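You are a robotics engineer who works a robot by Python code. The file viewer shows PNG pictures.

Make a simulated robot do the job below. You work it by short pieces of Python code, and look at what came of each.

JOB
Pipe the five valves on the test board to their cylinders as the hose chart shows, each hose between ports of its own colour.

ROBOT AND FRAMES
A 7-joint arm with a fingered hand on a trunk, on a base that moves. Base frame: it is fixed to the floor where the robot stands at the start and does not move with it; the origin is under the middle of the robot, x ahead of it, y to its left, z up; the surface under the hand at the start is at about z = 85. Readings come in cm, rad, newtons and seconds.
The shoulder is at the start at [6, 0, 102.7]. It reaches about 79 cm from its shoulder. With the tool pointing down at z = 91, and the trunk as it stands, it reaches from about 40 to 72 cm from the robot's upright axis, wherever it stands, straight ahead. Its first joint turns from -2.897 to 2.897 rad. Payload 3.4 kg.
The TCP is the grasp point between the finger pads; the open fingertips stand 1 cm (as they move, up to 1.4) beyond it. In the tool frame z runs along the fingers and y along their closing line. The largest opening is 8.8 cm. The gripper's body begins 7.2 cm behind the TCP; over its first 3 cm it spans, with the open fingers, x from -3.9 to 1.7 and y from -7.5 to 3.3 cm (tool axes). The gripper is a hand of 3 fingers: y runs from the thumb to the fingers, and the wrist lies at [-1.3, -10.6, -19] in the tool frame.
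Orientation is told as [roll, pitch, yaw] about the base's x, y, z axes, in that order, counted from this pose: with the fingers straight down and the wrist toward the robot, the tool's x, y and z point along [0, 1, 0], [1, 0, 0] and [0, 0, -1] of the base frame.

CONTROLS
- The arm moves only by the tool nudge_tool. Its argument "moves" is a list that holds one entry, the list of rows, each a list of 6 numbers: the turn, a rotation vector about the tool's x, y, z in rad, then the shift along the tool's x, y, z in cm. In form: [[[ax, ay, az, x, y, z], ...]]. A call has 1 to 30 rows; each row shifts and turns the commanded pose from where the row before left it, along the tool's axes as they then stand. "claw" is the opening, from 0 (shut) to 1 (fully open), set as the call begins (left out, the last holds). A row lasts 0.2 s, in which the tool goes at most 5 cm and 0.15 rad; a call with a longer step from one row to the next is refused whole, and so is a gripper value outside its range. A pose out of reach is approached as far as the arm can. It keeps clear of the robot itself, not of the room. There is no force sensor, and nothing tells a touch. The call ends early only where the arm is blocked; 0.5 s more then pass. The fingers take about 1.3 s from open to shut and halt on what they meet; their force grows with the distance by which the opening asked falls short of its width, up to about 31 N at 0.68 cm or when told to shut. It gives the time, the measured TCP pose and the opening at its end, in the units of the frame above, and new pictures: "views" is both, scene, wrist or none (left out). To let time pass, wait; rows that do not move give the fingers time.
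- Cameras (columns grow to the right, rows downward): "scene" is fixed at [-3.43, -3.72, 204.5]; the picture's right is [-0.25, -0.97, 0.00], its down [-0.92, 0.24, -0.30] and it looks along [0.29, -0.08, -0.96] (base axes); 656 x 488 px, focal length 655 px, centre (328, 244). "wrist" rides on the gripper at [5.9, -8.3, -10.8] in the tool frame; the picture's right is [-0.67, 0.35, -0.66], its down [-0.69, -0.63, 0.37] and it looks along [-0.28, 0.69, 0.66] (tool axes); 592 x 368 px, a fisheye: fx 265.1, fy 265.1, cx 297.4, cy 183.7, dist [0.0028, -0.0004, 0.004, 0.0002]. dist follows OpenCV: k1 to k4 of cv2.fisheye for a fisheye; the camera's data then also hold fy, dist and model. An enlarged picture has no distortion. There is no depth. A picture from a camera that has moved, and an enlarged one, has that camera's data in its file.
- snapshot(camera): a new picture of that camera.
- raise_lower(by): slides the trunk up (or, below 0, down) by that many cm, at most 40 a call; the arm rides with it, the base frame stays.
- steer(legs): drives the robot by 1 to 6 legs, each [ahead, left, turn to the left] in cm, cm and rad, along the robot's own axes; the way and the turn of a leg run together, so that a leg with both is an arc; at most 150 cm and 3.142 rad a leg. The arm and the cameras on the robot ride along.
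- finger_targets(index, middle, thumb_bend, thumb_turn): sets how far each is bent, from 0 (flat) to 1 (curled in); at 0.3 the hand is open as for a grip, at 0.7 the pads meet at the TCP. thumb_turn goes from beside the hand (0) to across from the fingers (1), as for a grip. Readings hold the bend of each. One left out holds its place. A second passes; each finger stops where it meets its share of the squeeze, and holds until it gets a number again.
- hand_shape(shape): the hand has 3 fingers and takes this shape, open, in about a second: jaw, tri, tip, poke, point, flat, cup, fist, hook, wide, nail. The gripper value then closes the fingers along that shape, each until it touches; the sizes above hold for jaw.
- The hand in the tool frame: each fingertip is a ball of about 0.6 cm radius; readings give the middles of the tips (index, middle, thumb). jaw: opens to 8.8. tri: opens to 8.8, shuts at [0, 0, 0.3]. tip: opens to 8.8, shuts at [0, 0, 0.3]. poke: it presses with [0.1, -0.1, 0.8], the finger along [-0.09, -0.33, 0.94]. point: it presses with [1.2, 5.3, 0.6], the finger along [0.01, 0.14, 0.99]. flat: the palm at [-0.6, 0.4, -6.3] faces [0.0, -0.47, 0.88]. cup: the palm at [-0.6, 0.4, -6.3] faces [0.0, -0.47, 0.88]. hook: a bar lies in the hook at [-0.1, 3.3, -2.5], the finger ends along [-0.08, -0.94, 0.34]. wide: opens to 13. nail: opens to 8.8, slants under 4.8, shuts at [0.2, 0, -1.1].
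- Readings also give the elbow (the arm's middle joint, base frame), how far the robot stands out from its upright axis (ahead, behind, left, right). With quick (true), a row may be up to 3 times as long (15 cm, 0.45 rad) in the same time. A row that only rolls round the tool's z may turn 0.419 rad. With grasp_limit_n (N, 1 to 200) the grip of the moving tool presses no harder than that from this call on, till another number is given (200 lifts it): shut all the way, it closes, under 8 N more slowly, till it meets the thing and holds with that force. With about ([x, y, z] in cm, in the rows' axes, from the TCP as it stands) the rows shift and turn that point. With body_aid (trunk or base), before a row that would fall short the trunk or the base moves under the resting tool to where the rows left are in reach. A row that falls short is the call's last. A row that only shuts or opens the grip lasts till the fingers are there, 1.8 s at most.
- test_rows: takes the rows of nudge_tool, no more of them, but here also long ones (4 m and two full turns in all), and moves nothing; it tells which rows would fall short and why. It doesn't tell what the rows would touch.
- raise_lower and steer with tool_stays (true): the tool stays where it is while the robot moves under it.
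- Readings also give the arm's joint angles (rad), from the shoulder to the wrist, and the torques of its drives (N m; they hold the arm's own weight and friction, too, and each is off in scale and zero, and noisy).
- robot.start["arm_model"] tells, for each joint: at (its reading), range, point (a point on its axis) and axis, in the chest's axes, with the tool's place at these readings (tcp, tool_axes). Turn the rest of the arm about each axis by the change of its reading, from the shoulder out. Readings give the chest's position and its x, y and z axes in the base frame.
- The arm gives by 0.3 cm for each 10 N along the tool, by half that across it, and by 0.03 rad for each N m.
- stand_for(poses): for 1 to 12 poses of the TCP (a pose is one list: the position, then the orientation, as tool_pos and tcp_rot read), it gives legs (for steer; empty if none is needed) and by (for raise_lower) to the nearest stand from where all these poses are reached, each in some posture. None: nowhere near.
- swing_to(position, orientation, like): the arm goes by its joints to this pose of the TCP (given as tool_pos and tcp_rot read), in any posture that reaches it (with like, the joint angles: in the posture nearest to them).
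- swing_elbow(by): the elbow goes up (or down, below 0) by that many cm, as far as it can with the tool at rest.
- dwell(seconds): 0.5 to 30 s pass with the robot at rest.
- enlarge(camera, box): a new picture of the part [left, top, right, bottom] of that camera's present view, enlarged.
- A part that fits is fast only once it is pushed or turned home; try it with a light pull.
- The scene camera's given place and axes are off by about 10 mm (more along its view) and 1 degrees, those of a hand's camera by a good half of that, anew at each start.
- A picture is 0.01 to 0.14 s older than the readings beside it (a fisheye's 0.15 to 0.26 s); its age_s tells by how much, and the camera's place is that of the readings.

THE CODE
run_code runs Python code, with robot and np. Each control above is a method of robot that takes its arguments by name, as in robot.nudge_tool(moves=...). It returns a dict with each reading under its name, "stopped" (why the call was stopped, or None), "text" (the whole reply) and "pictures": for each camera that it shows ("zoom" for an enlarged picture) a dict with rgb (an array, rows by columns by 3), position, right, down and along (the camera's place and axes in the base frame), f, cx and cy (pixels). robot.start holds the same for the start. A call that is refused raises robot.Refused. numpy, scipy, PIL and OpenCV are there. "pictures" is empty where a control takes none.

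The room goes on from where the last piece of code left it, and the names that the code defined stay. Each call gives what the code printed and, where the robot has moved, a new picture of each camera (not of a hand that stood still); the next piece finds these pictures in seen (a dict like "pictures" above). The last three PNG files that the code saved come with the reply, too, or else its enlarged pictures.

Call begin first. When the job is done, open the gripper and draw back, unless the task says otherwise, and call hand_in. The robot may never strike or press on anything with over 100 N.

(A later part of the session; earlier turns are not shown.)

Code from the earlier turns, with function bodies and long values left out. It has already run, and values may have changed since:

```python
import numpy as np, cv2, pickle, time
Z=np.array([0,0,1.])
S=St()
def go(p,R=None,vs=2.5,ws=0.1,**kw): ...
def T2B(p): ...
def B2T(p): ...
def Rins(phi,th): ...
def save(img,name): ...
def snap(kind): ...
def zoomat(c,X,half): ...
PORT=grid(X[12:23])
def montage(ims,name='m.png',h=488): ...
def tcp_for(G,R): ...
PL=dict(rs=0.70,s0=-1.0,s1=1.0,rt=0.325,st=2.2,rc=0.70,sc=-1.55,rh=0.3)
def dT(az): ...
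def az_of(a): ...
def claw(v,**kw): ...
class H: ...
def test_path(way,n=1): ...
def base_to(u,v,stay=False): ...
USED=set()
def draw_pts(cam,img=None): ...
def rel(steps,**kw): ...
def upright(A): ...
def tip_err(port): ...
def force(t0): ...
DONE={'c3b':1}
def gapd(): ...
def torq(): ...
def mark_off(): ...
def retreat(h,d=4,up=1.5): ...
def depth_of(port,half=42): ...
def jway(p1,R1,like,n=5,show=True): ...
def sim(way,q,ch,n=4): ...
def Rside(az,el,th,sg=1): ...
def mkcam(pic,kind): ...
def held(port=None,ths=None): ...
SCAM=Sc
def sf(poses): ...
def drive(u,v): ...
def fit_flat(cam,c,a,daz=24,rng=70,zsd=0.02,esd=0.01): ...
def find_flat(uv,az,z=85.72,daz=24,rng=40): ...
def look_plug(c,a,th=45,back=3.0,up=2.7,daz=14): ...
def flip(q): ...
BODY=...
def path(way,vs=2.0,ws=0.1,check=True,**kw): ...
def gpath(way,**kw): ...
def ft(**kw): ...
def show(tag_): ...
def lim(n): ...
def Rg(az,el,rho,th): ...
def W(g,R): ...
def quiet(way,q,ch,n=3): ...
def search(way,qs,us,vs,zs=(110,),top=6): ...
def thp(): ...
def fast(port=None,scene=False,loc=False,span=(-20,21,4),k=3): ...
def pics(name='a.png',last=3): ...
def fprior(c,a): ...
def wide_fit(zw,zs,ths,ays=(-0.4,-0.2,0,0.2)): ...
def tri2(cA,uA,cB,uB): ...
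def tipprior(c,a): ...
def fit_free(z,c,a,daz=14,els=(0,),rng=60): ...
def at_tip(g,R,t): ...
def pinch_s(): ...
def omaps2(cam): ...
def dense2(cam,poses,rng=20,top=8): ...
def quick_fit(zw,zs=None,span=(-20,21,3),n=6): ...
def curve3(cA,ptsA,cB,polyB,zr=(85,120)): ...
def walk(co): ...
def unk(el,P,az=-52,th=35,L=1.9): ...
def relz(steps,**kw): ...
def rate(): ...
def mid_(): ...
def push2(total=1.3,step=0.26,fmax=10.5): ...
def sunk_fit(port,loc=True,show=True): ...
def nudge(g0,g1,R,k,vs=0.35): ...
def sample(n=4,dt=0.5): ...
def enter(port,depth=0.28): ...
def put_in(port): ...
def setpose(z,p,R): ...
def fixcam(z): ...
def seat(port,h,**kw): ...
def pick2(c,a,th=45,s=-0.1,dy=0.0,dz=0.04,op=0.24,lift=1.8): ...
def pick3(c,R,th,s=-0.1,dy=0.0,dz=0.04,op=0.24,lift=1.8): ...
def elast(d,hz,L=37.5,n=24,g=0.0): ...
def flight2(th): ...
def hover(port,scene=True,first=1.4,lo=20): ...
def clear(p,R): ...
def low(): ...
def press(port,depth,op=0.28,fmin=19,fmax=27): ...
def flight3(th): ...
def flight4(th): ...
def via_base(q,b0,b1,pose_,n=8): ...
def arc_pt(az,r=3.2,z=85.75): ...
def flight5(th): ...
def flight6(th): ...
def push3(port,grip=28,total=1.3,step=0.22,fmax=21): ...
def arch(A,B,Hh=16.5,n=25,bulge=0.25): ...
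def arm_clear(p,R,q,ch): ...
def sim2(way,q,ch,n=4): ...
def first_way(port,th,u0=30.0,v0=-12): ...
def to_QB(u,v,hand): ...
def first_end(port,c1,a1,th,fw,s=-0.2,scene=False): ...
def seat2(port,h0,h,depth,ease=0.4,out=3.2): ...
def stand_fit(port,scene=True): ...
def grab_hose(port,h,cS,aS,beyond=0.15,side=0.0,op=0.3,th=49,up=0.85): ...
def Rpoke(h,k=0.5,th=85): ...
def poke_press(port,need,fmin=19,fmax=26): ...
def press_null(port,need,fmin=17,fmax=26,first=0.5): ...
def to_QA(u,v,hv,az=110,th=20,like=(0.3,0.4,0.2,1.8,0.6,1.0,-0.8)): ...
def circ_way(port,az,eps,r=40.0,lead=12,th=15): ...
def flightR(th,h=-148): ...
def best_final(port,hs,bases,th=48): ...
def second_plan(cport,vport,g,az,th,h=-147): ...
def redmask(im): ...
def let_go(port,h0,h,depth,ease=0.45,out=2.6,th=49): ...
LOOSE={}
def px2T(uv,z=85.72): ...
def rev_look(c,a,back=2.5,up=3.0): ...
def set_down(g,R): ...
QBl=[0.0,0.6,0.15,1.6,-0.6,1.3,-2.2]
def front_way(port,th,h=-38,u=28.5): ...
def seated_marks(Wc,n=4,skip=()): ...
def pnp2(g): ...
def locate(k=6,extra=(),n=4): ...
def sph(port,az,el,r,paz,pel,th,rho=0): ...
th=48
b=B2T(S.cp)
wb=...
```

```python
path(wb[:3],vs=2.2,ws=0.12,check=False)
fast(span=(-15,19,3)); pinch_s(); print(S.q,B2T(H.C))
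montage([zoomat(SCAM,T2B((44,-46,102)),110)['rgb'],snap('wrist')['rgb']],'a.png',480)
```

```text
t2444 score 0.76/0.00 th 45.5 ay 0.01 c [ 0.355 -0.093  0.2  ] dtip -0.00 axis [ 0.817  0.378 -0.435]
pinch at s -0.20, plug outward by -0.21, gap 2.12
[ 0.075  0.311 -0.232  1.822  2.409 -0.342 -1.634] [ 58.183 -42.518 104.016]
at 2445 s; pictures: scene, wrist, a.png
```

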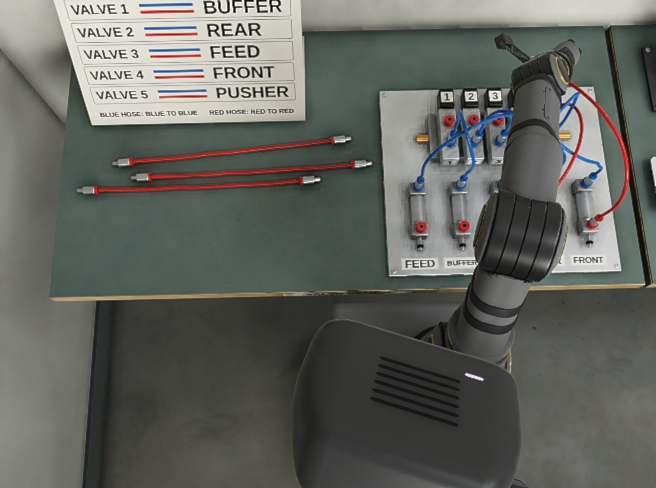

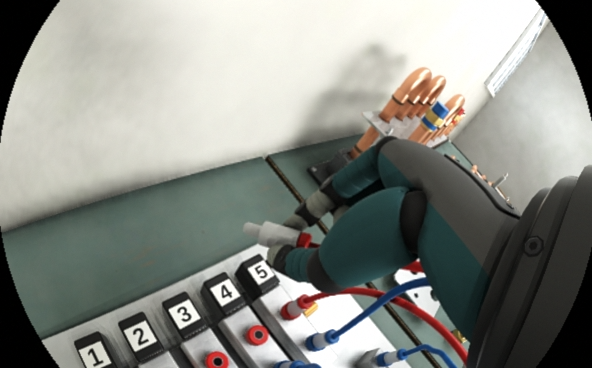

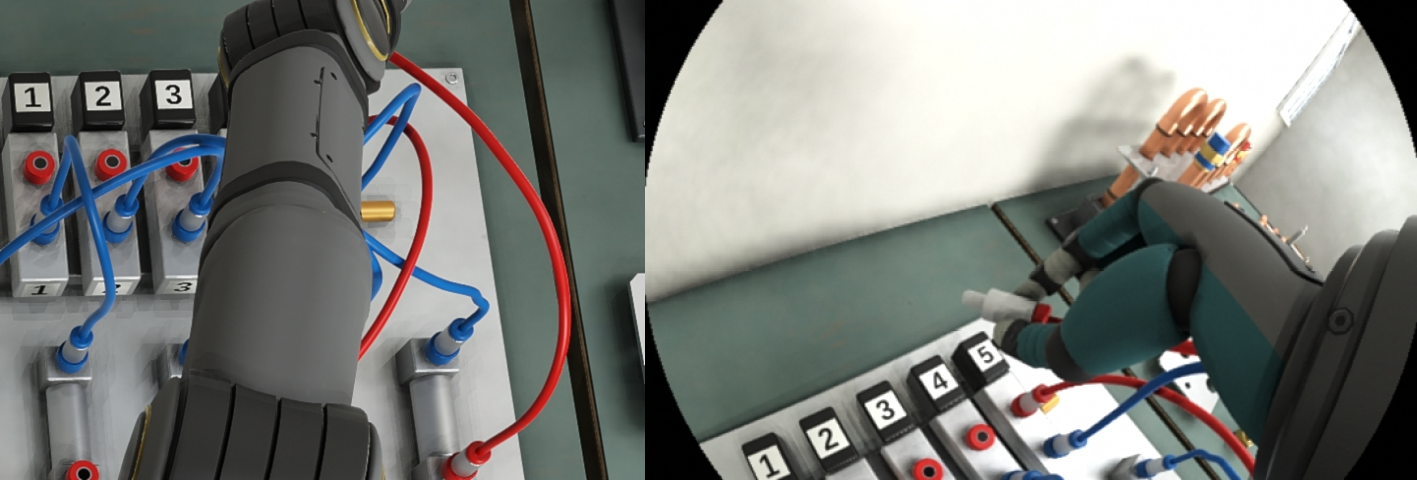

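```python
path([W((56,-42.5,98.0),Rg(31,-52,4,44))],vs=2.0,ws=0.12)
fast('v4r',loc=True,span=(-15,13,3),k=4); pinch_s()
if H.v>0.5 and thp()>33:
    relz([(Z*1.1-tip_err('v4r'),upright(H.A)*0.55,0.9)],ws=0.12)
    fast('v4r',loc=True,span=(-12,10,3),k=4); pinch_s(); print(S.q, 'h',az_of(S.R[:,2]))
pics(last=2)
```

```text
pnp v2r:0.4 v3r:0.5 v4b:0.7 true-read [0.06 0.27 0.07]
t2447 score 0.77/0.00 th 44.3 ay -0.03 c [ 0.352 -0.104  0.175] dtip -0.00 axis [ 0.512  0.338 -0.79 ] tip-port [3.311 1.278 4.312]
   hole shift None gap 2.12
pinch at s -0.18, plug outward by -0.22, gap 2.12
  pnp v4r:0.4 v3r:0.5 v3b:1.4 v4b:0.9 true-read [0.01 0.03 0.09]
t2449 score 0.81/0.00 th 44.0 ay -0.04 c [ 0.338 -0.091  0.192] dtip -0.00 axis [ 0.238  0.183 -0.954] tip-port [-0.049  0.009  1.096]
   hole shift [ 0.005 -0.183] gap 2.05
pinch at s -0.17, plug outward by -0.21, gap 2.05
[-0.063  0.693 -0.216  1.525  2.286 -0.972 -1.939] h -141.08384959930322
at 2449 s; pictures: scene, wrist, a.png
```

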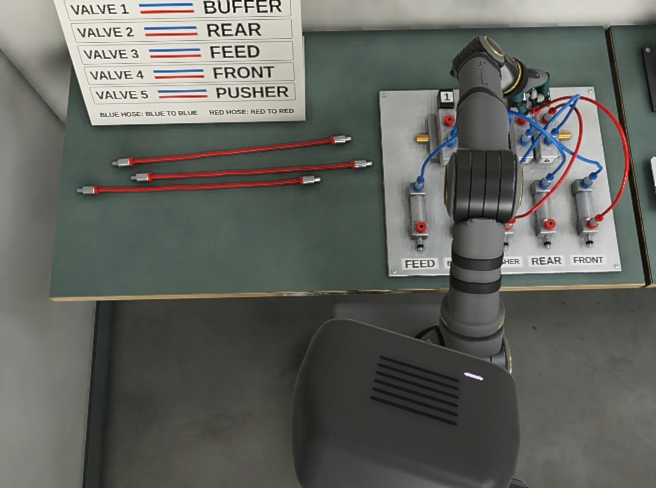

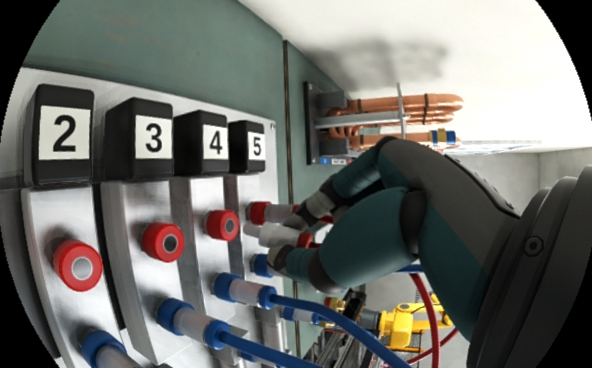

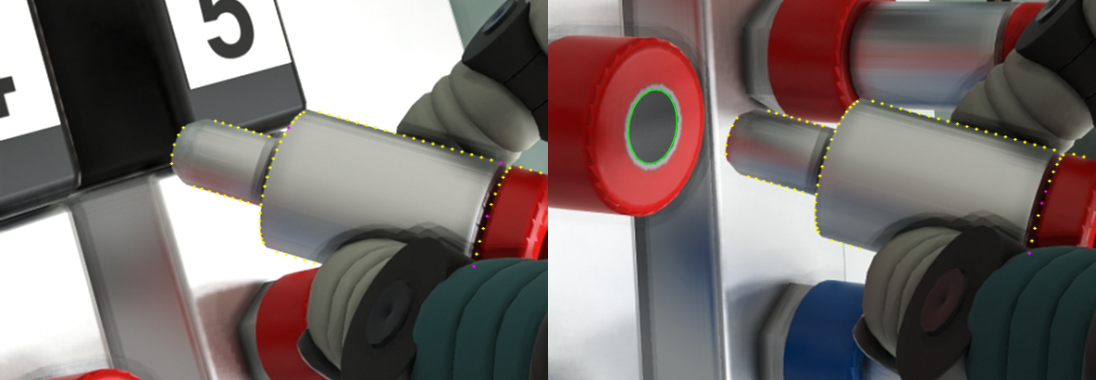

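```python
ok=hover('v4r',scene=False,first=0.6); print(ok,S.q); pics(last=2)
```

```text
pnp v4r:0.1 v2r:0.1 v3r:0.2 v3b:0.8 v4b:1.0 true-read [-0.    0.02 -0.01]
t2450 score 0.74/0.00 th 39.7 ay -0.00 c [ 0.412 -0.141  0.126] dtip 0.00 axis [ 0.082  0.008 -0.997] tip-port [0.102 0.097 0.605]
   hole shift [-0.046 -0.238] gap 2.21
  pnp v4r:0.7 v2r:0.5 v3r:1.0 v3b:0.9 v4b:1.0 true-read [-0.05  0.04  0.03]
t2451 score 0.77/0.00 th 38.8 ay 0.01 c [ 0.421 -0.139  0.121] dtip -0.00 axis [ 0.021  0.004 -1.   ] tip-port [-0.007 -0.063  0.552]
   hole shift [-0.017 -0.146] gap 2.21
True [-0.096  0.972 -0.201  1.176  2.25  -1.321 -2.175]
at 2451 s; pictures: scene, wrist, a.png
```

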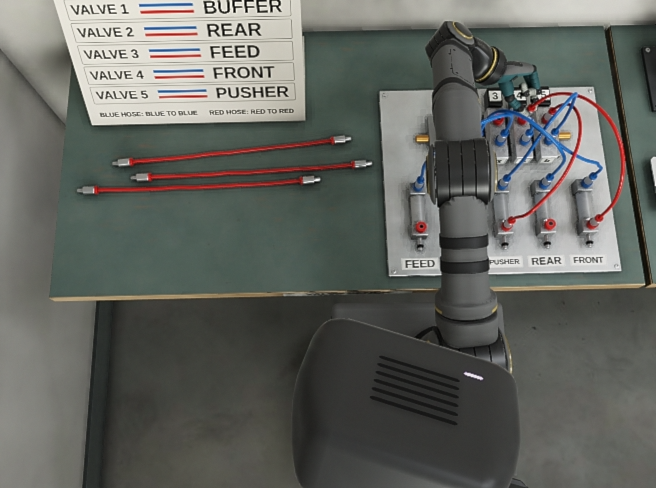

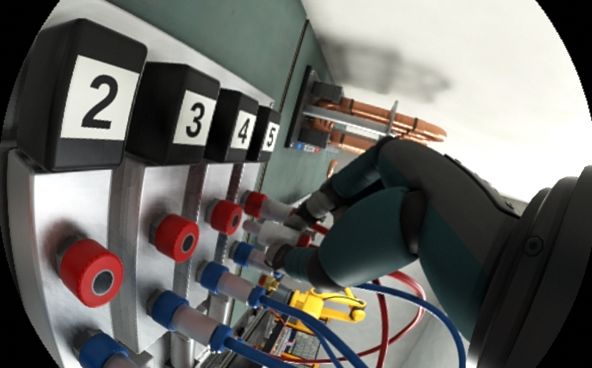

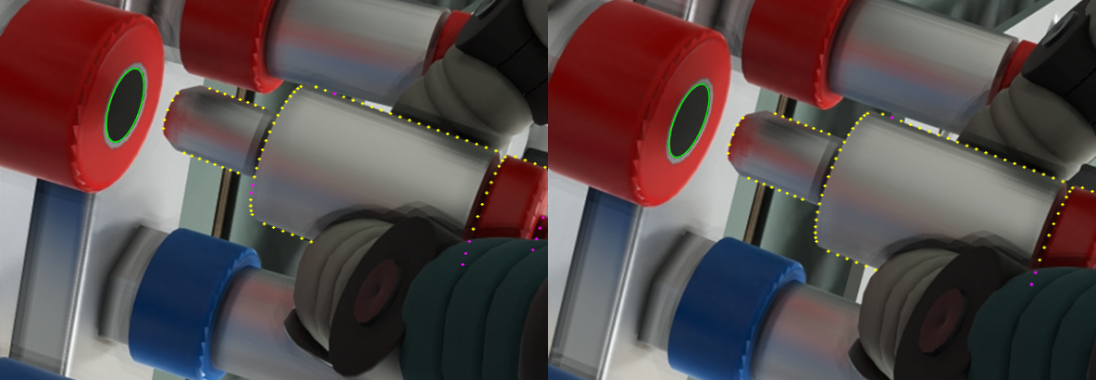

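```python
BUSY={'v4r'}
d=put_in('v4r'); print('depth',d)
pics(last=1)
```

```text
creep -1.0 deg/s allowed for
entered, force [-0.5 -0.3 -2.8]
push 0.22/6/0.04 0.40/9/0.11 0.34/12/0.24
  pnp v2r:0.1 v3r:0.0 v3b:0.8 v4b:0.7 true-read [0.06 0.1  0.08]
sunk: score 0.76 depth 0.04 tilt [-0.08  0.07 -0.99] tip [-0.18  0.07 -0.04] pinch-port [-0.29 -0.16  2.21]
pinch at s 0.01, plug outward by -0.28, gap 2.11
depth 0.03770126899867421
at 2455 s; pictures: scene, wrist, a.png
```

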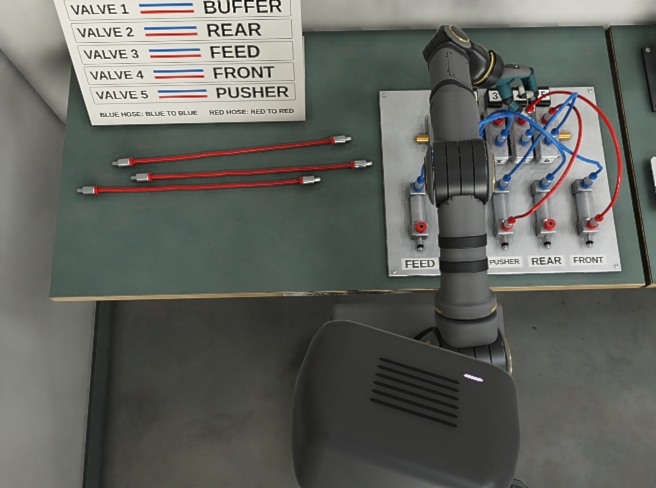

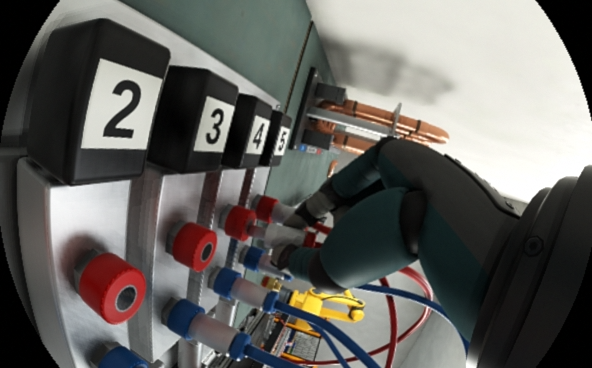

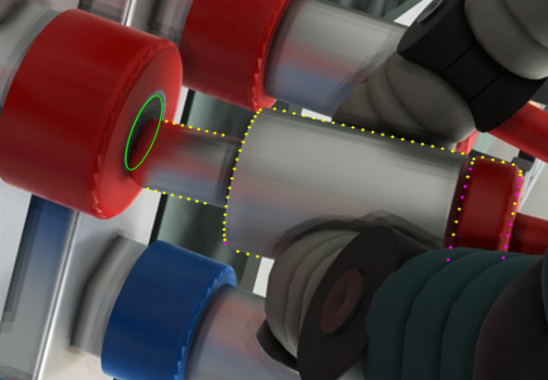

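```python
BUSY=set()
relz([(Z*1.0+T2B([0.15,0,0]),np.zeros(3),0.4)])
fast('v4r',loc=True,span=(-12,13,3),k=4); pinch_s(); pics(last=1)
```

```text
pnp v3r:0.2 v2r:0.1 v3b:0.7 v4b:0.8 true-read [0.01 0.02 0.06]
t2457 score 0.81/0.00 th 34.5 ay 0.07 c [ 0.432 -0.118  0.117] dtip 0.00 axis [ 0.119 -0.007 -0.993] tip-port [0.319 0.151 0.057]
   hole shift None gap 2.14
pinch at s -0.07, plug outward by -0.23, gap 2.14
at 2458 s; pictures: scene, wrist, a.png
```

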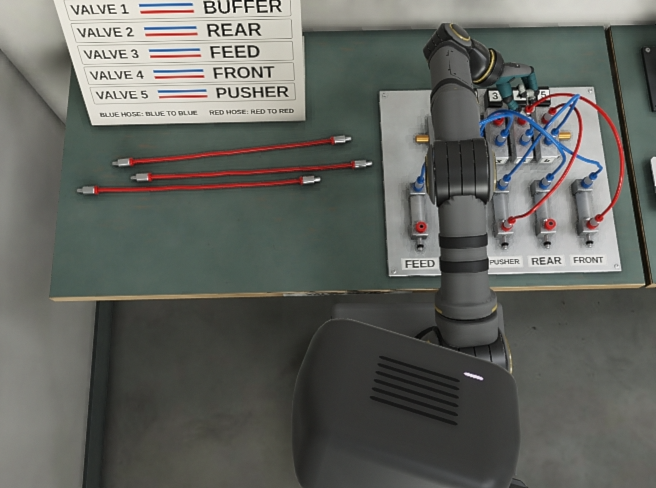

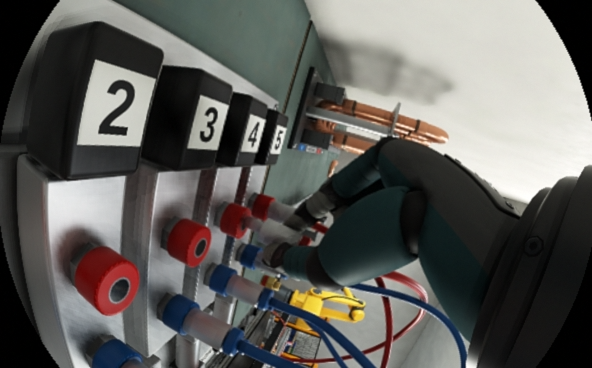

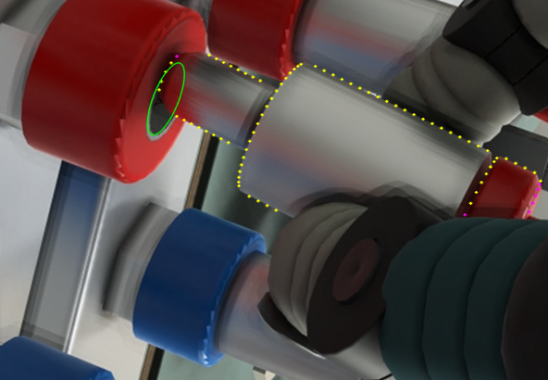

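```python
port='v4r'
relz([(Z*0.25,np.zeros(3),0.1),(Z*0.05-tip_err(port),upright(H.A),0.4)])
fast('v4r',loc=True,span=(-9,10,3),k=4); pinch_s(); pics(last=1)
```

```text
pnp v4r:1.0 v2r:0.4 v3r:0.9 v3b:0.2 v4b:1.6 true-read [0.06 0.06 0.07]
t2459 score 0.77/0.00 th 33.7 ay 0.02 c [ 0.378 -0.153  0.052] dtip -0.00 axis [-0.012  0.05  -0.999] tip-port [0.029 0.164 0.327]
   hole shift [-0.065 -0.534] gap 2.17
pinch at s -0.09, plug outward by -0.30, gap 2.17
at 2459 s; pictures: scene, wrist, a.png
```

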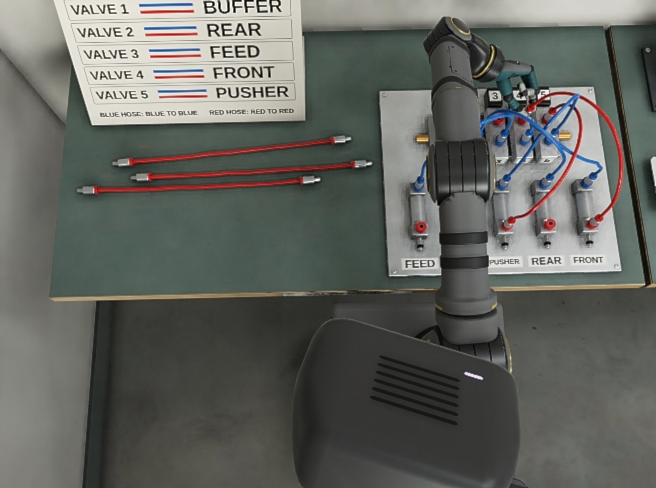

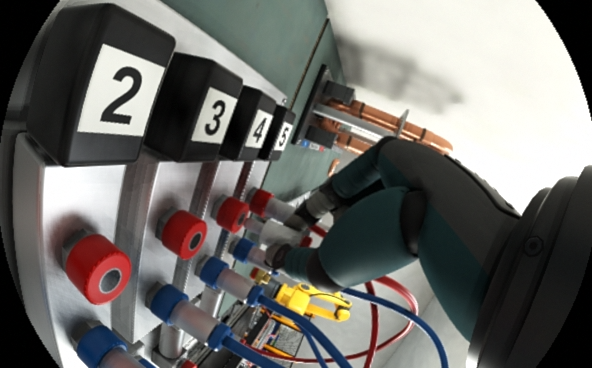

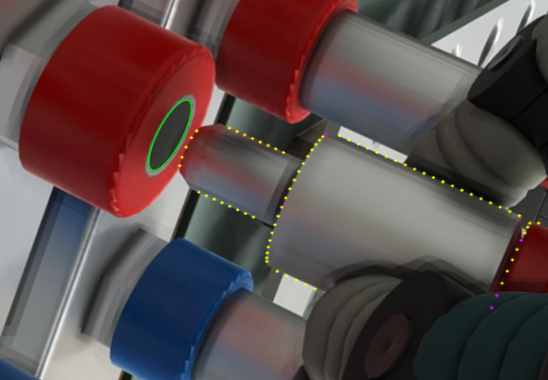

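```python
e=tip_err(port); H.t0=torq(); BUSY={'v4r'}
relz([(-T2B([0.02,0.12,0]),np.zeros(3),0.2),(-Z*(e[2]+0.3),np.zeros(3),0.25)]); F=force(H.t0); print(np.round(F,1))
sunk_fit(port); pics(last=1)
```

```text
[-0.4  0.4 -1.7]
  pnp v2r:0.1 v3r:0.0 v3b:0.8 v4b:0.8 true-read [-0.08  0.18  0.25]
sunk: score 0.76 depth 0.18 tilt [ 0.02  0.1  -1.  ] tip [ 0.01  0.02 -0.18] pinch-port [-0.31 -0.24  2.16]
pinch at s -0.10, plug outward by -0.24, gap 2.17
at 2460 s; pictures: scene, wrist, a.png
```

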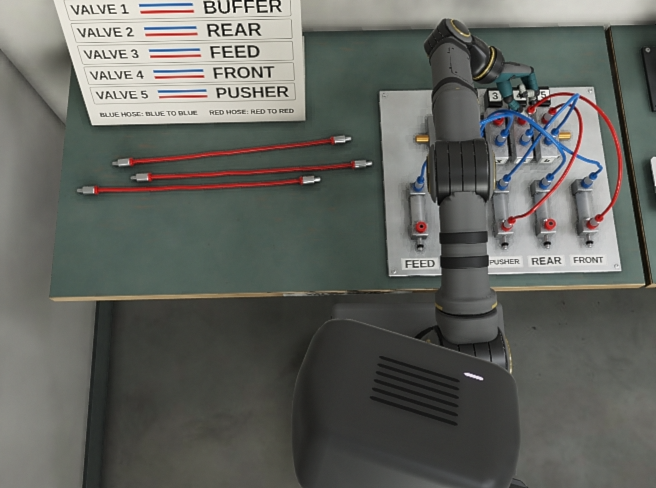

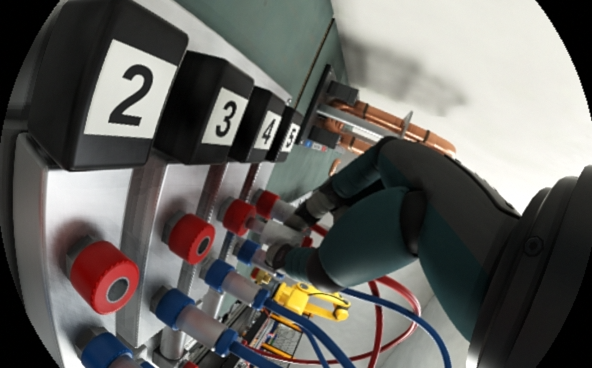

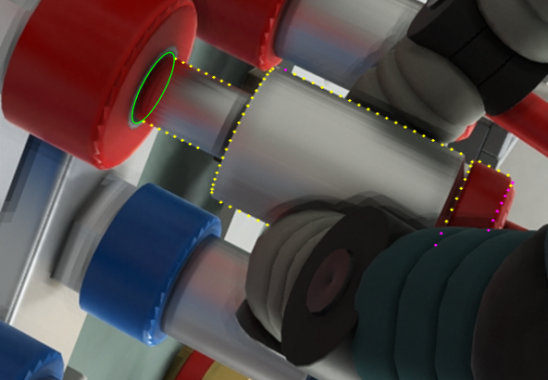

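```python
rel([(T2B([0.03,0.12,-0.1]),np.zeros(3),0.2)])
push2(); sunk_fit(port); pics(last=1)
```

```text
push 0.12/4/0.04 0.37/6/0.10 0.54/9/0.10 0.62/11/0.15
  pnp v2r:0.1 v3r:0.2 v4b:0.5 true-read [-0.08  0.02  0.12]
sunk: score 0.75 depth 0.60 tilt [-0.02  0.07 -1.  ] tip [ 0.01  0.04 -0.6 ] pinch-port [-0.22 -0.18  1.55]
pinch at s 0.10, plug outward by -0.25, gap 2.11
at 2464 s; pictures: scene, wrist, a.png
```

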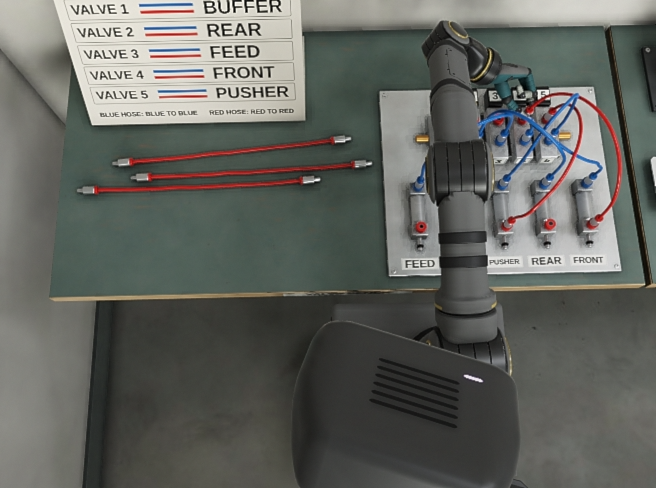

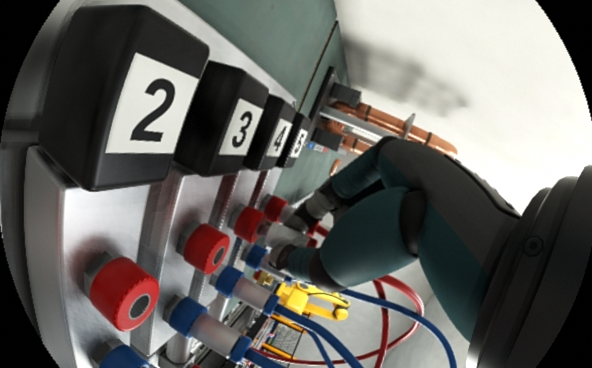

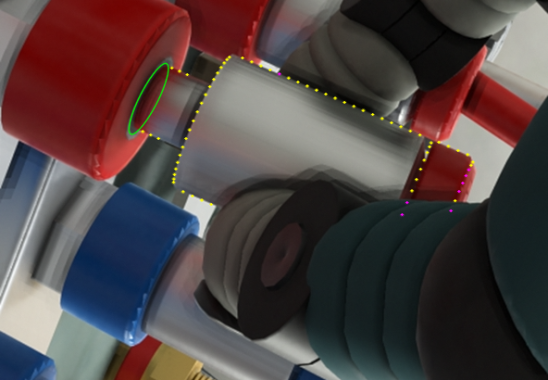

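```python
h0=az_of(S.R[:,2]); print(h0); h=-140
let_go('v4r',h0,h,0.6,ease=0.5,out=2.4)
cS,aS,v=stand_fit('v4r',scene=False)
montage([snap('wrist')['rgb'],draw_pts(H.shots[-1][0]),zoomat(SCAM,PORT['v4r']+Z*3,50)['rgb']],'a.png',420)
```

```text
-146.82272115634572
  pnp v2r:0.3 v3r:0.3 v3b:0.6 v4b:0.8 true-read [-0.05  0.03 -0.11]
standing: score 0.82/0.00 depth 0.65 axis [ 0.    0.07 -1.  ] collar top [ 0.01 -0.25  3.25]
at 2469 s; pictures: scene, wrist, a.png
```

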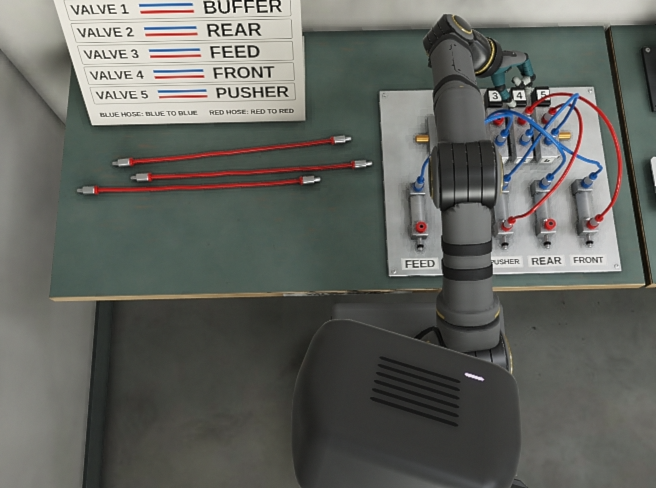

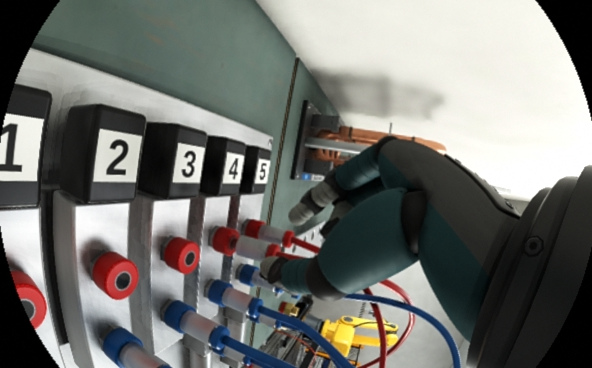

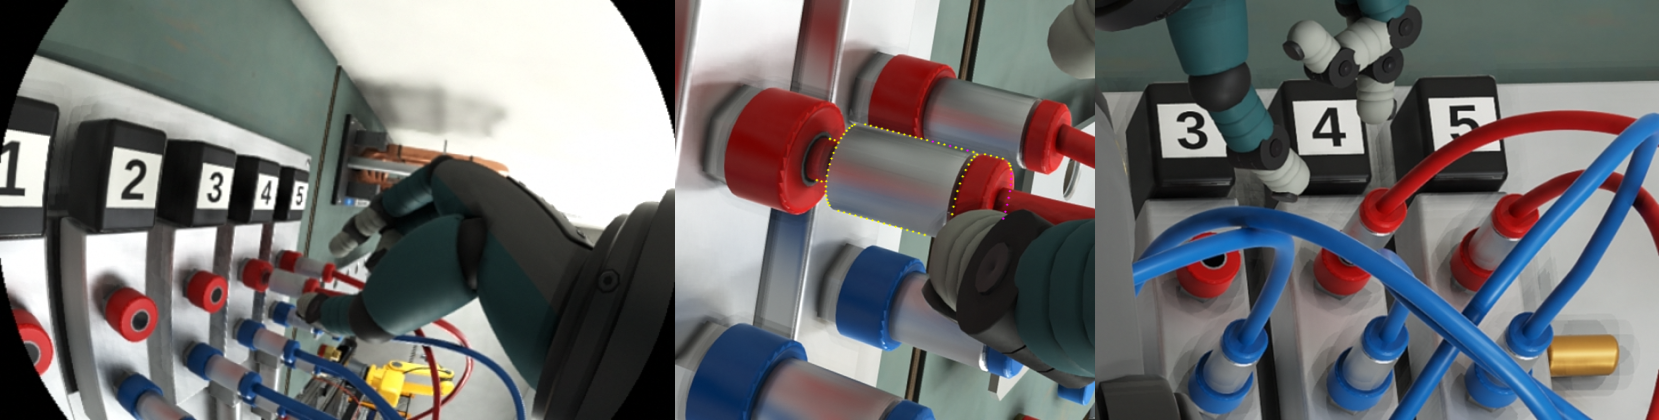

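```python
def finish(port,h,cS,aS,depth,beyond=0.25,side=0.2):
    global BUSY
    if not grab_hose(port,h,cS,aS,beyond=beyond,side=side): print('hose not held'); return None
    m=H.p+H.R@mid_()-PORT[port]; d=-0.55*m*[1,1,0]; d*=min(1,0.3/(np.linalg.norm(d)+1e-9))
    rel([(d,np.zeros(3),0.3)])
    press_null(port,1.2-depth+0.22,fmin=15)
    claw(0.3,grasp_limit_n=200)
    go(S.p-dT(h)*1.8,S.R,vs=0.7)
    locate(k=4); d,v=depth_of(port); print('depth',d,v)
    montage([H.im,H.seat],'a.png',480)
    if d>1.1: USED.add(port); BUSY=set(); DONE[port]=d
    return d
d=finish('v4r',h,cS,aS,0.65)
```

```text
pnp v3r:0.0 v3b:0.3 v4b:1.0 v5b:0.6 true-read [0.25 0.23 0.01]
closed: gap 1.09 mid [ 0.13  -0.265  0.36 ] rel port [-0.22 -0.35  3.98]
press: gap 1.17 0.27/6(-2,-0) 0.40/9(-1,-0) 0.39/10(-1,-1) 0.60/12(-2,-0) 0.85/9(-1,0) 0.87/12(-1,1) 0.92/14(-1,1) 1.14/17(-2,2)
  pnp v2r:0.2 v3r:0.3 v3b:0.6 v4b:0.9 true-read [-0.16  0.02  0.1 ]
depth 1.1744778800665046 0.2777595436130037
at 2482 s; pictures: scene, wrist, a.png
```

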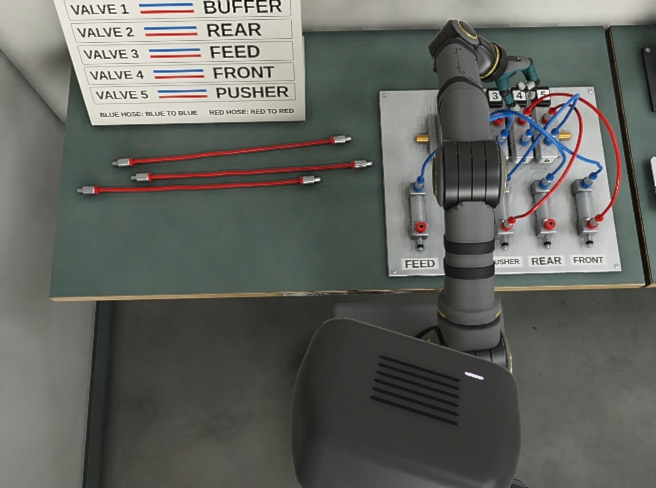

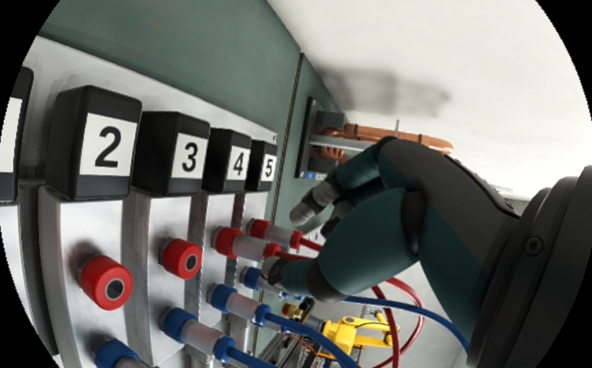

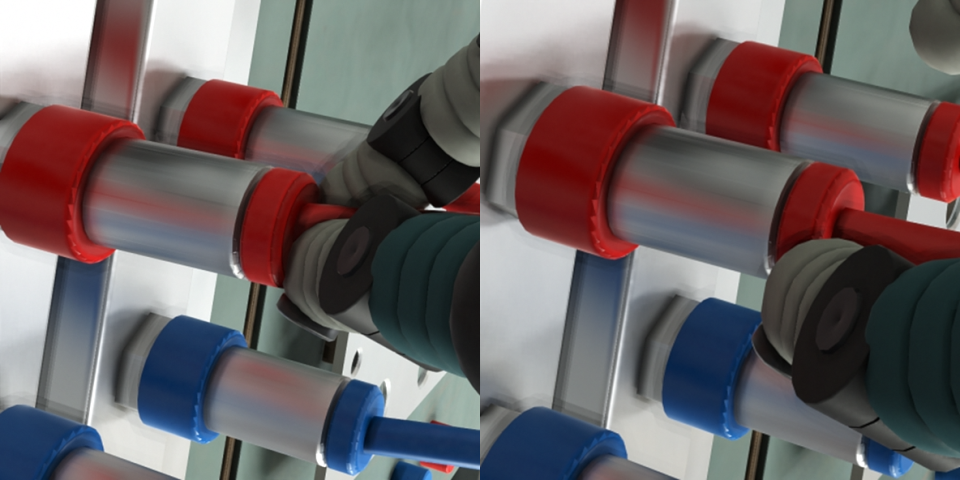

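```python
def leave(port,h):
    pv=B2T(PORT[port])[1]
    retreat(h,d=2.5,up=2.5)
    way=[W((60,pv+2,108),Rg(30,-62,0,49)),W((58,min(pv+3,-30),120),Rg(30,-45,0,49))]
    sim2([(S.p,S.R)]+way,S.q,(S.cp,None)); path(way,vs=2.5,ws=0.12)
leave('v4r',h); print(S.q)
H.col='r'
for n,uv,az in (('r3R',(45.3,-2),-86),('r3L',(44.2,40),91),('r2R',(48.3,-12.1),-85),('r2L',(46.6,29.9),92),('r1R',(53.6,-8.2),-84),('r1L',(49.7,33.7),95)):
    print(n,end=' '); c,a,zs,v=find_flat(uv,az); LOOSE[n]=(c,a)
save(zoomat(SCAM,T2B((44,-44,98)),110)['rgb'],'a.png')
```

```text
[ 57.7 -40.2  98. ] q [ 0.02  0.9   0.04  1.13  2.14 -1.33 -2.15] err 0.00 fore 3.1 hand 5.4 chart 9.0
[ 60.  -40.5 108.3] q [ 0.27  0.67  0.29  1.08  2.27 -1.29 -2.03] err 0.00 fore 5.1 hand 6.5 chart 9.0
[ 57.9 -39.5 120.3] q [ 0.55  0.4   0.58  1.14  2.4  -1.27 -2.05] err 0.00 fore 9.0 hand 9.0 chart 9.0
[ 0.168  0.372  0.016  1.117  2.658 -1.206 -2.168]
r3R plug [45.27  -1.988 85.72 ] az -86.7 score 0.61
r3L plug [44.172 40.    85.72 ] az 90.9 score 0.68
r2R plug [ 48.307 -12.066  85.72 ] az -85.9 score 0.58
r2L plug [46.586 29.944 85.72 ] az 91.8 score 0.62
r1R plug [53.567 -8.203 85.72 ] az -84.4 score 0.57
r1L plug [49.723 33.666 85.72 ] az 94.9 score 0.62
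at 2486 s; pictures: scene, wrist, a.png
```

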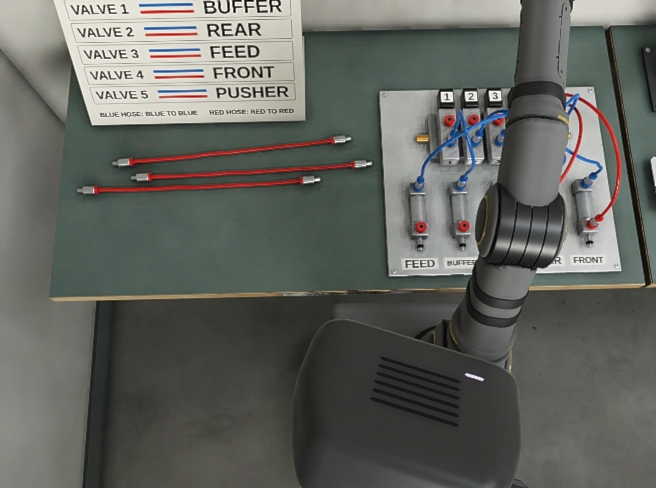

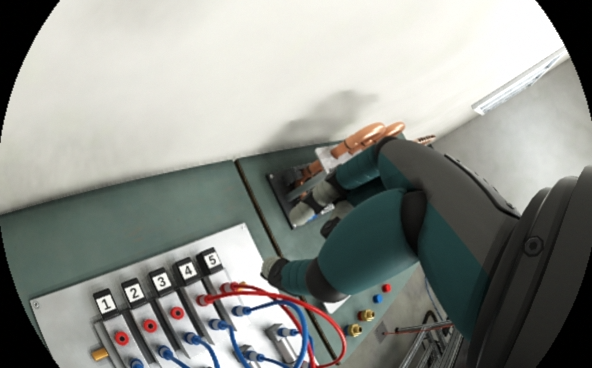

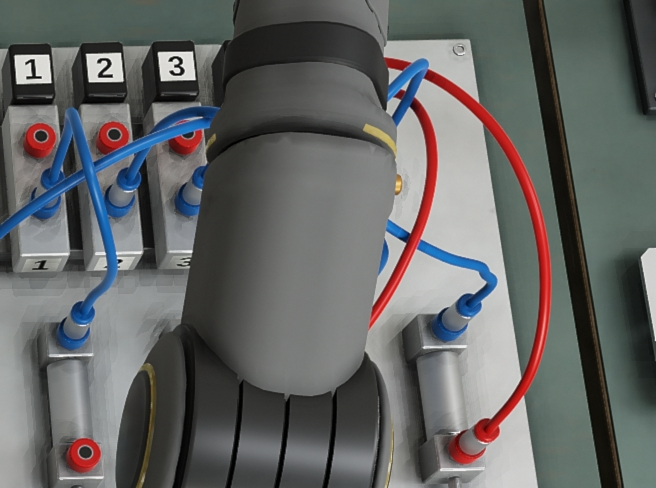

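```python
print(BODY)
for g,az in (((45.3,-2,85.8),-86.7),((40,-5,85.8),-98),((37,-5,85.8),-103),((41,-12,85.8),-98)):
    print(g,[ (rho,round(clear(*W(g,Rg(az,0,rho,46))),1)) for rho in (0,-10,-20)])
```

```text
[((-1.3, -10.6, -19), 4.8), ((-1.3, -7.6, -15), 4.5), ((-1.3, -5.2, -11.8), 4.0), ((5.9, -8.3, -10.8), 2.2), ((-1, 0.5, -7.5), 2.6), ((0, 2.5, -3), 1.2), ((0, -3, -4), 1.3), ((0, 0, 0), 1.0)]
(45.3, -2, 85.8) [(0, np.float64(1.1)), (-10, np.float64(3.8)), (-20, np.float64(6.6))]
(40, -5, 85.8) [(0, np.float64(3.6)), (-10, np.float64(6.2)), (-20, 9)]
(37, -5, 85.8) [(0, np.float64(5.5)), (-10, np.float64(8.1)), (-20, 9)]
(41, -12, 85.8) [(0, np.float64(2.6)), (-10, np.float64(5.2)), (-20, np.float64(8.0))]
at 2486 s; pictures: none, as the robot has not moved
```

```python
th=46; c,a=LOOSE['r3R']; g=B2T(c); az=az_of(a)
wA=[W((g[0],g[1]+3,89),Rg(az,0,-6,th)),W(g,Rg(az,0,-6,th)),W((43.5,-6,88.5),Rg(-96,-3,-12,th))]
_=search(wA,[QBl],(-8,-4,0),(-4,2,8))
def first_way2(port,th,h=-38,u=29.0,over=3.5):
    pu,pv,_=B2T(PORT[port])
    return [W((u,pv+8,91.5),Rg(-98,-8,-35,th)),W((u,pv-over,93.5),Rg(-97,-14,-65,th)),W((u+1,pv-1,96),Rg(-92,-45,-103,th)),W((u+2.5,pv,96.3),Rg(-88,-72,-124,th)),W((pu-0.6,pv+0.2,95),Rins(h,th+2))]
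wC=first_way2('c1r',th)
_=search(wC,[QBl],(-26,-22,-18),(-6,0,6,12))
```

```text
margin 0.41 base (0,8,110) posture 0 elbow z 120 [-0.06  0.99  0.16  1.36 -0.64  1.62 -2.42] [ 0.14  0.91  0.17  1.47 -0.64  1.48 -2.39]
margin 0.33 base (0,2,110) posture 0 elbow z 119 [-0.16  1.04  0.2   1.26 -0.59  1.71 -2.35] [ 0.03  0.92  0.19  1.45 -0.57  1.53 -2.3 ]
margin 0.30 base (-4,8,110) posture 0 elbow z 116 [-0.08  1.14  0.15  1.06 -0.66  1.73 -2.52] [ 0.12  1.05  0.16  1.2  -0.64  1.58 -2.46]
margin 0.23 base (0,-4,110) posture 0 elbow z 117 [-0.27  1.13  0.24  1.11 -0.55  1.81 -2.29] [-0.09  0.95  0.2   1.39 -0.5   1.58 -2.22]
margin 0.21 base (-4,2,110) posture 0 elbow z 115 [-0.18  1.2   0.18  0.94 -0.62  1.83 -2.45] [ 0.    1.06  0.17  1.18 -0.57  1.63 -2.38]
margin 0.13 base (-8,8,110) posture 0 elbow z 109 [-0.11  1.39  0.12  0.59 -0.69  1.9  -2.67] [ 0.08  1.24  0.14  0.84 -0.64  1.72 -2.56]
margin 0.70 base (-26,0,110) posture 0 elbow z 123 [ 0.11  0.98  0.12  1.11 -0.57  1.36 -2.35] [ 1.29  0.96  1.01  1.65 -0.14  0.19 -1.85]
margin 0.60 base (-26,-6,110) posture 0 elbow z 125 [ 0.01  0.98  0.15  1.1  -0.55  1.41 -2.25] [ 1.2   0.85  0.98  1.8  -0.29  0.05 -1.57]
margin 0.59 base (-26,6,110) posture 0 elbow z 121 [ 0.21  1.    0.1   1.06 -0.58  1.33 -2.46] [ 1.31  1.07  1.01  1.46 -0.12  0.35 -1.98]
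margin 0.54 base (-22,0,110) posture 0 elbow z 124 [ 0.13  0.82  0.12  1.4  -0.57  1.24 -2.29] [ 1.46  0.93  1.09  1.83 -0.14  0.16 -1.89]
margin 0.53 base (-22,6,110) posture 0 elbow z 122 [ 0.23  0.84  0.09  1.36 -0.59  1.21 -2.4 ] [ 1.48  1.03  1.08  1.64 -0.12  0.32 -2.02]
margin 0.46 base (-26,12,110) posture 0 elbow z 118 [ 0.3   1.07  0.08  0.94 -0.58  1.32 -2.59] [ 1.29  1.18  1.01  1.19 -0.13  0.54 -2.06]
at 2486 s; pictures: none, as the robot has not moved
```

```python
claw(0.24,grasp_limit_n=200)
to_QB(-12,8,(28,2)); print(B2T(S.p),B2T(S.cp))
R=Rg(az,0,-6,th)
path([(tcp_for(c+Z*8-2*a-dT(0)*12,R),R)],vs=2.5,ws=0.12)
b=B2T(S.cp); drive(0,b[1]); print(B2T(S.p),B2T(S.cp),clear(S.p,S.R))
```

```text
swing q [ 0.002  0.463  0.199  1.532 -0.487  1.632 -2.569] elbow [-21.24    8.345 132.19 ]
[ 32.94    2.034 104.96 ] [-12.191   7.985 110.22 ]
[45.255  0.146 93.91 ] [  0.181   7.959 110.05 ] 4.422329826050249
at 2502 s; pictures: scene, wrist
```

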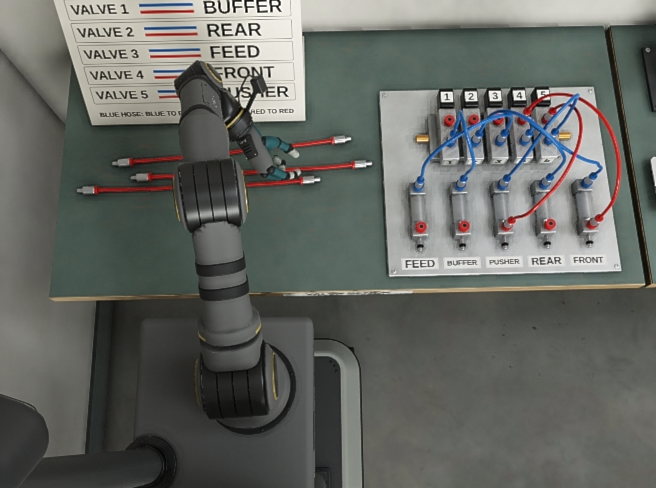

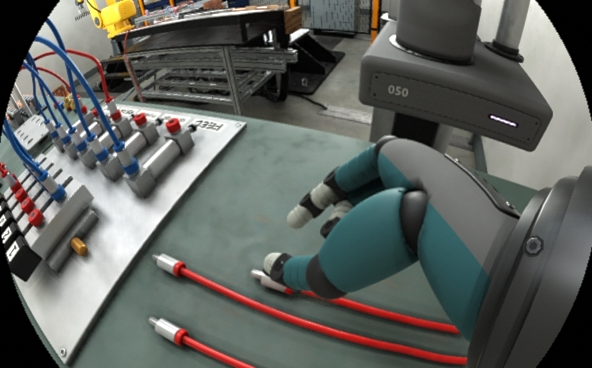

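```python
H.t0=torq()
path([(tcp_for(c+Z*2.7-3*a,R),R)],vs=1.2); print(np.round(force(H.t0),1),clear(S.p,S.R))
z=zoomat(snap('wrist'),c,48); z['tips']=S.tips.copy(); H.col='r'
c1,a1,v=fit_flat(z,c,a,10); print(B2T(c1),az_of(a1),v,S.q)
montage([draw_pts(z),zoomat(SCAM,T2B((55,10,98)),80)['rgb']],'a.png',450)
```

```text
[-0.8  0.2  0.8] 3.6072593522755527
[45.249 -1.932 85.72 ] -86.54883383366476 0.8458673889398932 [-0.096  0.998  0.136  1.365 -0.627  1.6   -2.421]
at 2503 s; pictures: scene, wrist, a.png
```

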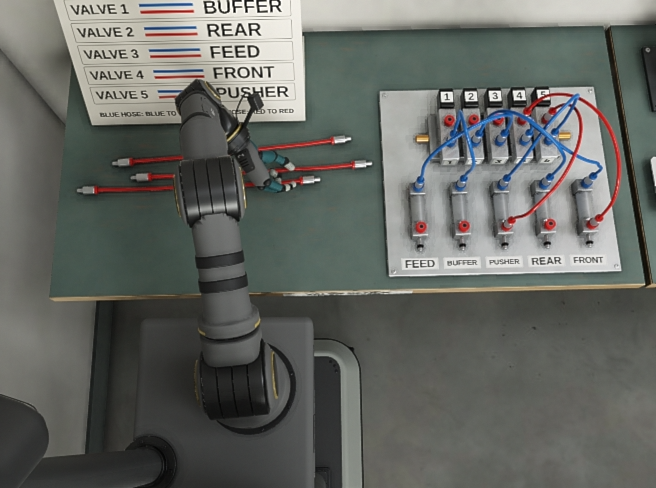

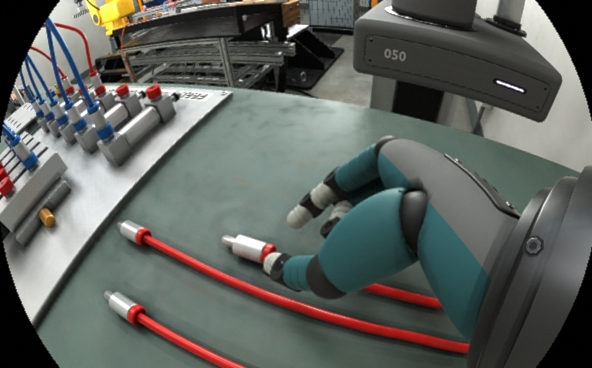

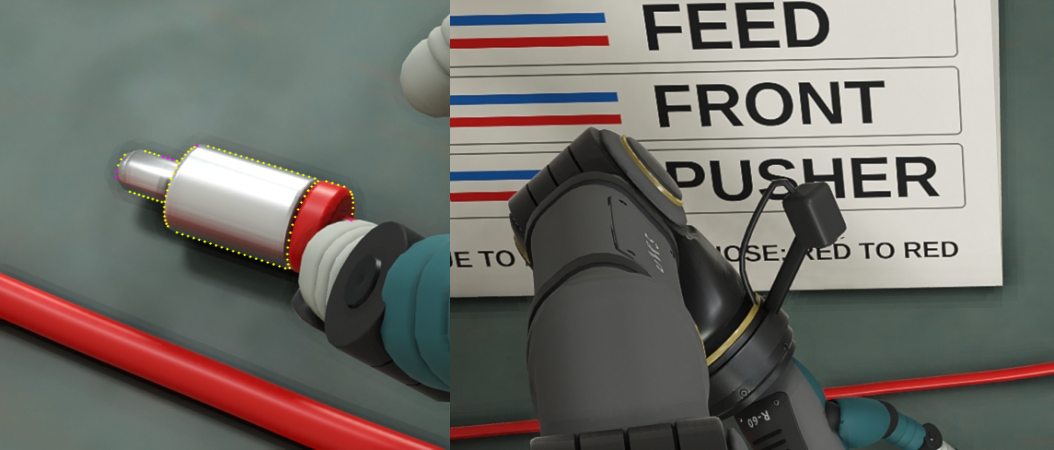

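```python
H.shots=[]
ok=pick3(c1,Rg(az_of(a1),0,-6,th),th,s=-0.2,dz=0.07,op=0.22); print(ok)
if ok:
    path([W((40,-5,88.5),Rg(-98,-3,-12,th)),W((33,-8,89),Rg(-106,-3,-15,th))],vs=2.2,ws=0.12)
    fast(span=(-15,16,3)); pinch_s(); print(S.q)
    save(draw_pts(H.zw),'a.png')
```

```text
pick err [-0.22  0.22  0.04] tip gaps 2.25 2.20 2.02 mid [ 0.025 -0.01   0.28 ]
True
t2511 score 0.65/0.00 th 41.8 ay -0.00 c [0.289 0.09  0.543] dtip -0.00 axis [-0.287 -0.958  0.014]
pinch at s -0.33, plug outward by 0.07, gap 2.22
[ 0.159  0.635  0.059  1.944 -0.541  1.236 -2.258]
at 2511 s; pictures: scene, wrist, a.png
```

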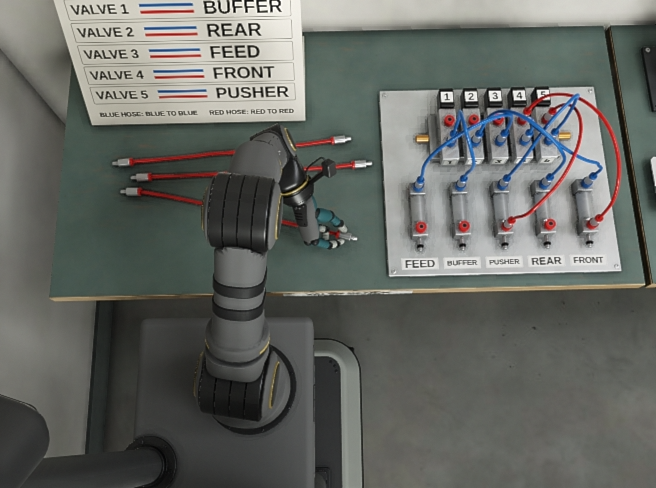

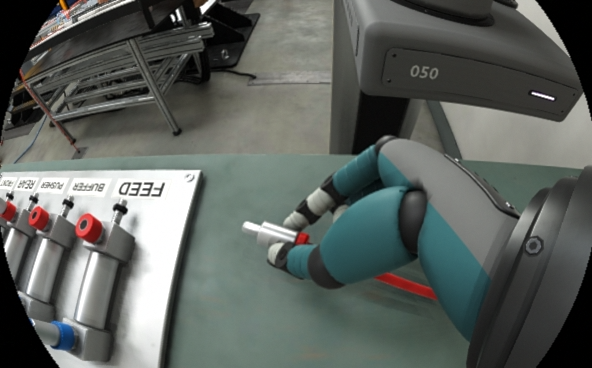

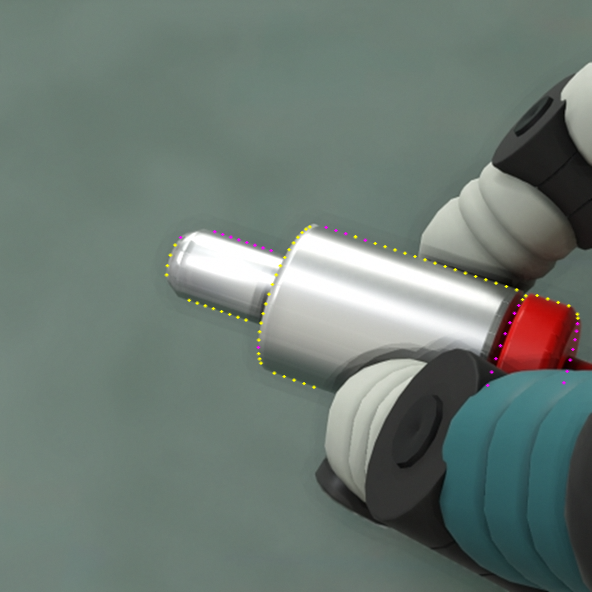

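```python
base_to(-23,8,stay=True); print(B2T(S.cp),S.q,gapd())
pu,pv,_=B2T(PORT['c1r']); th=44
wC=[W((30,pv+8,91.5),Rg(-106,-6,-35,th)),W((29.3,pv-4,93.5),Rg(-103,-10,-65,th)),W((30,pv-1,96),Rg(-96,-42,-100,th)),W((31.5,pv,96.3),Rg(-90,-70,-124,th)),W((pu-0.6,pv+0.2,95),Rins(-38,th+2))]
if test_path(wC):
    path(wC[:3],vs=2.3,ws=0.13,check=False)
    fast(span=(-15,22,3)); pinch_s(); print(S.q)
    montage([draw_pts(H.zw),zoomat(SCAM,T2B((33,-12,90)),90)['rgb']],'a.png',420)
```

```text
[-17.21    7.938 110.01 ] [ 0.099  1.23   0.075  0.812 -0.524  1.726 -2.485] 2.2236006835760773
t2519 score 0.74/0.00 th 38.6 ay -0.09 c [0.354 0.07  0.506] dtip 0.00 axis [-0.188 -0.772 -0.607]
pinch at s -0.37, plug outward by -0.03, gap 2.13
[ 1.45   0.564  0.838  2.014 -0.065  0.087 -2.697]
at 2520 s; pictures: scene, wrist, a.png
```

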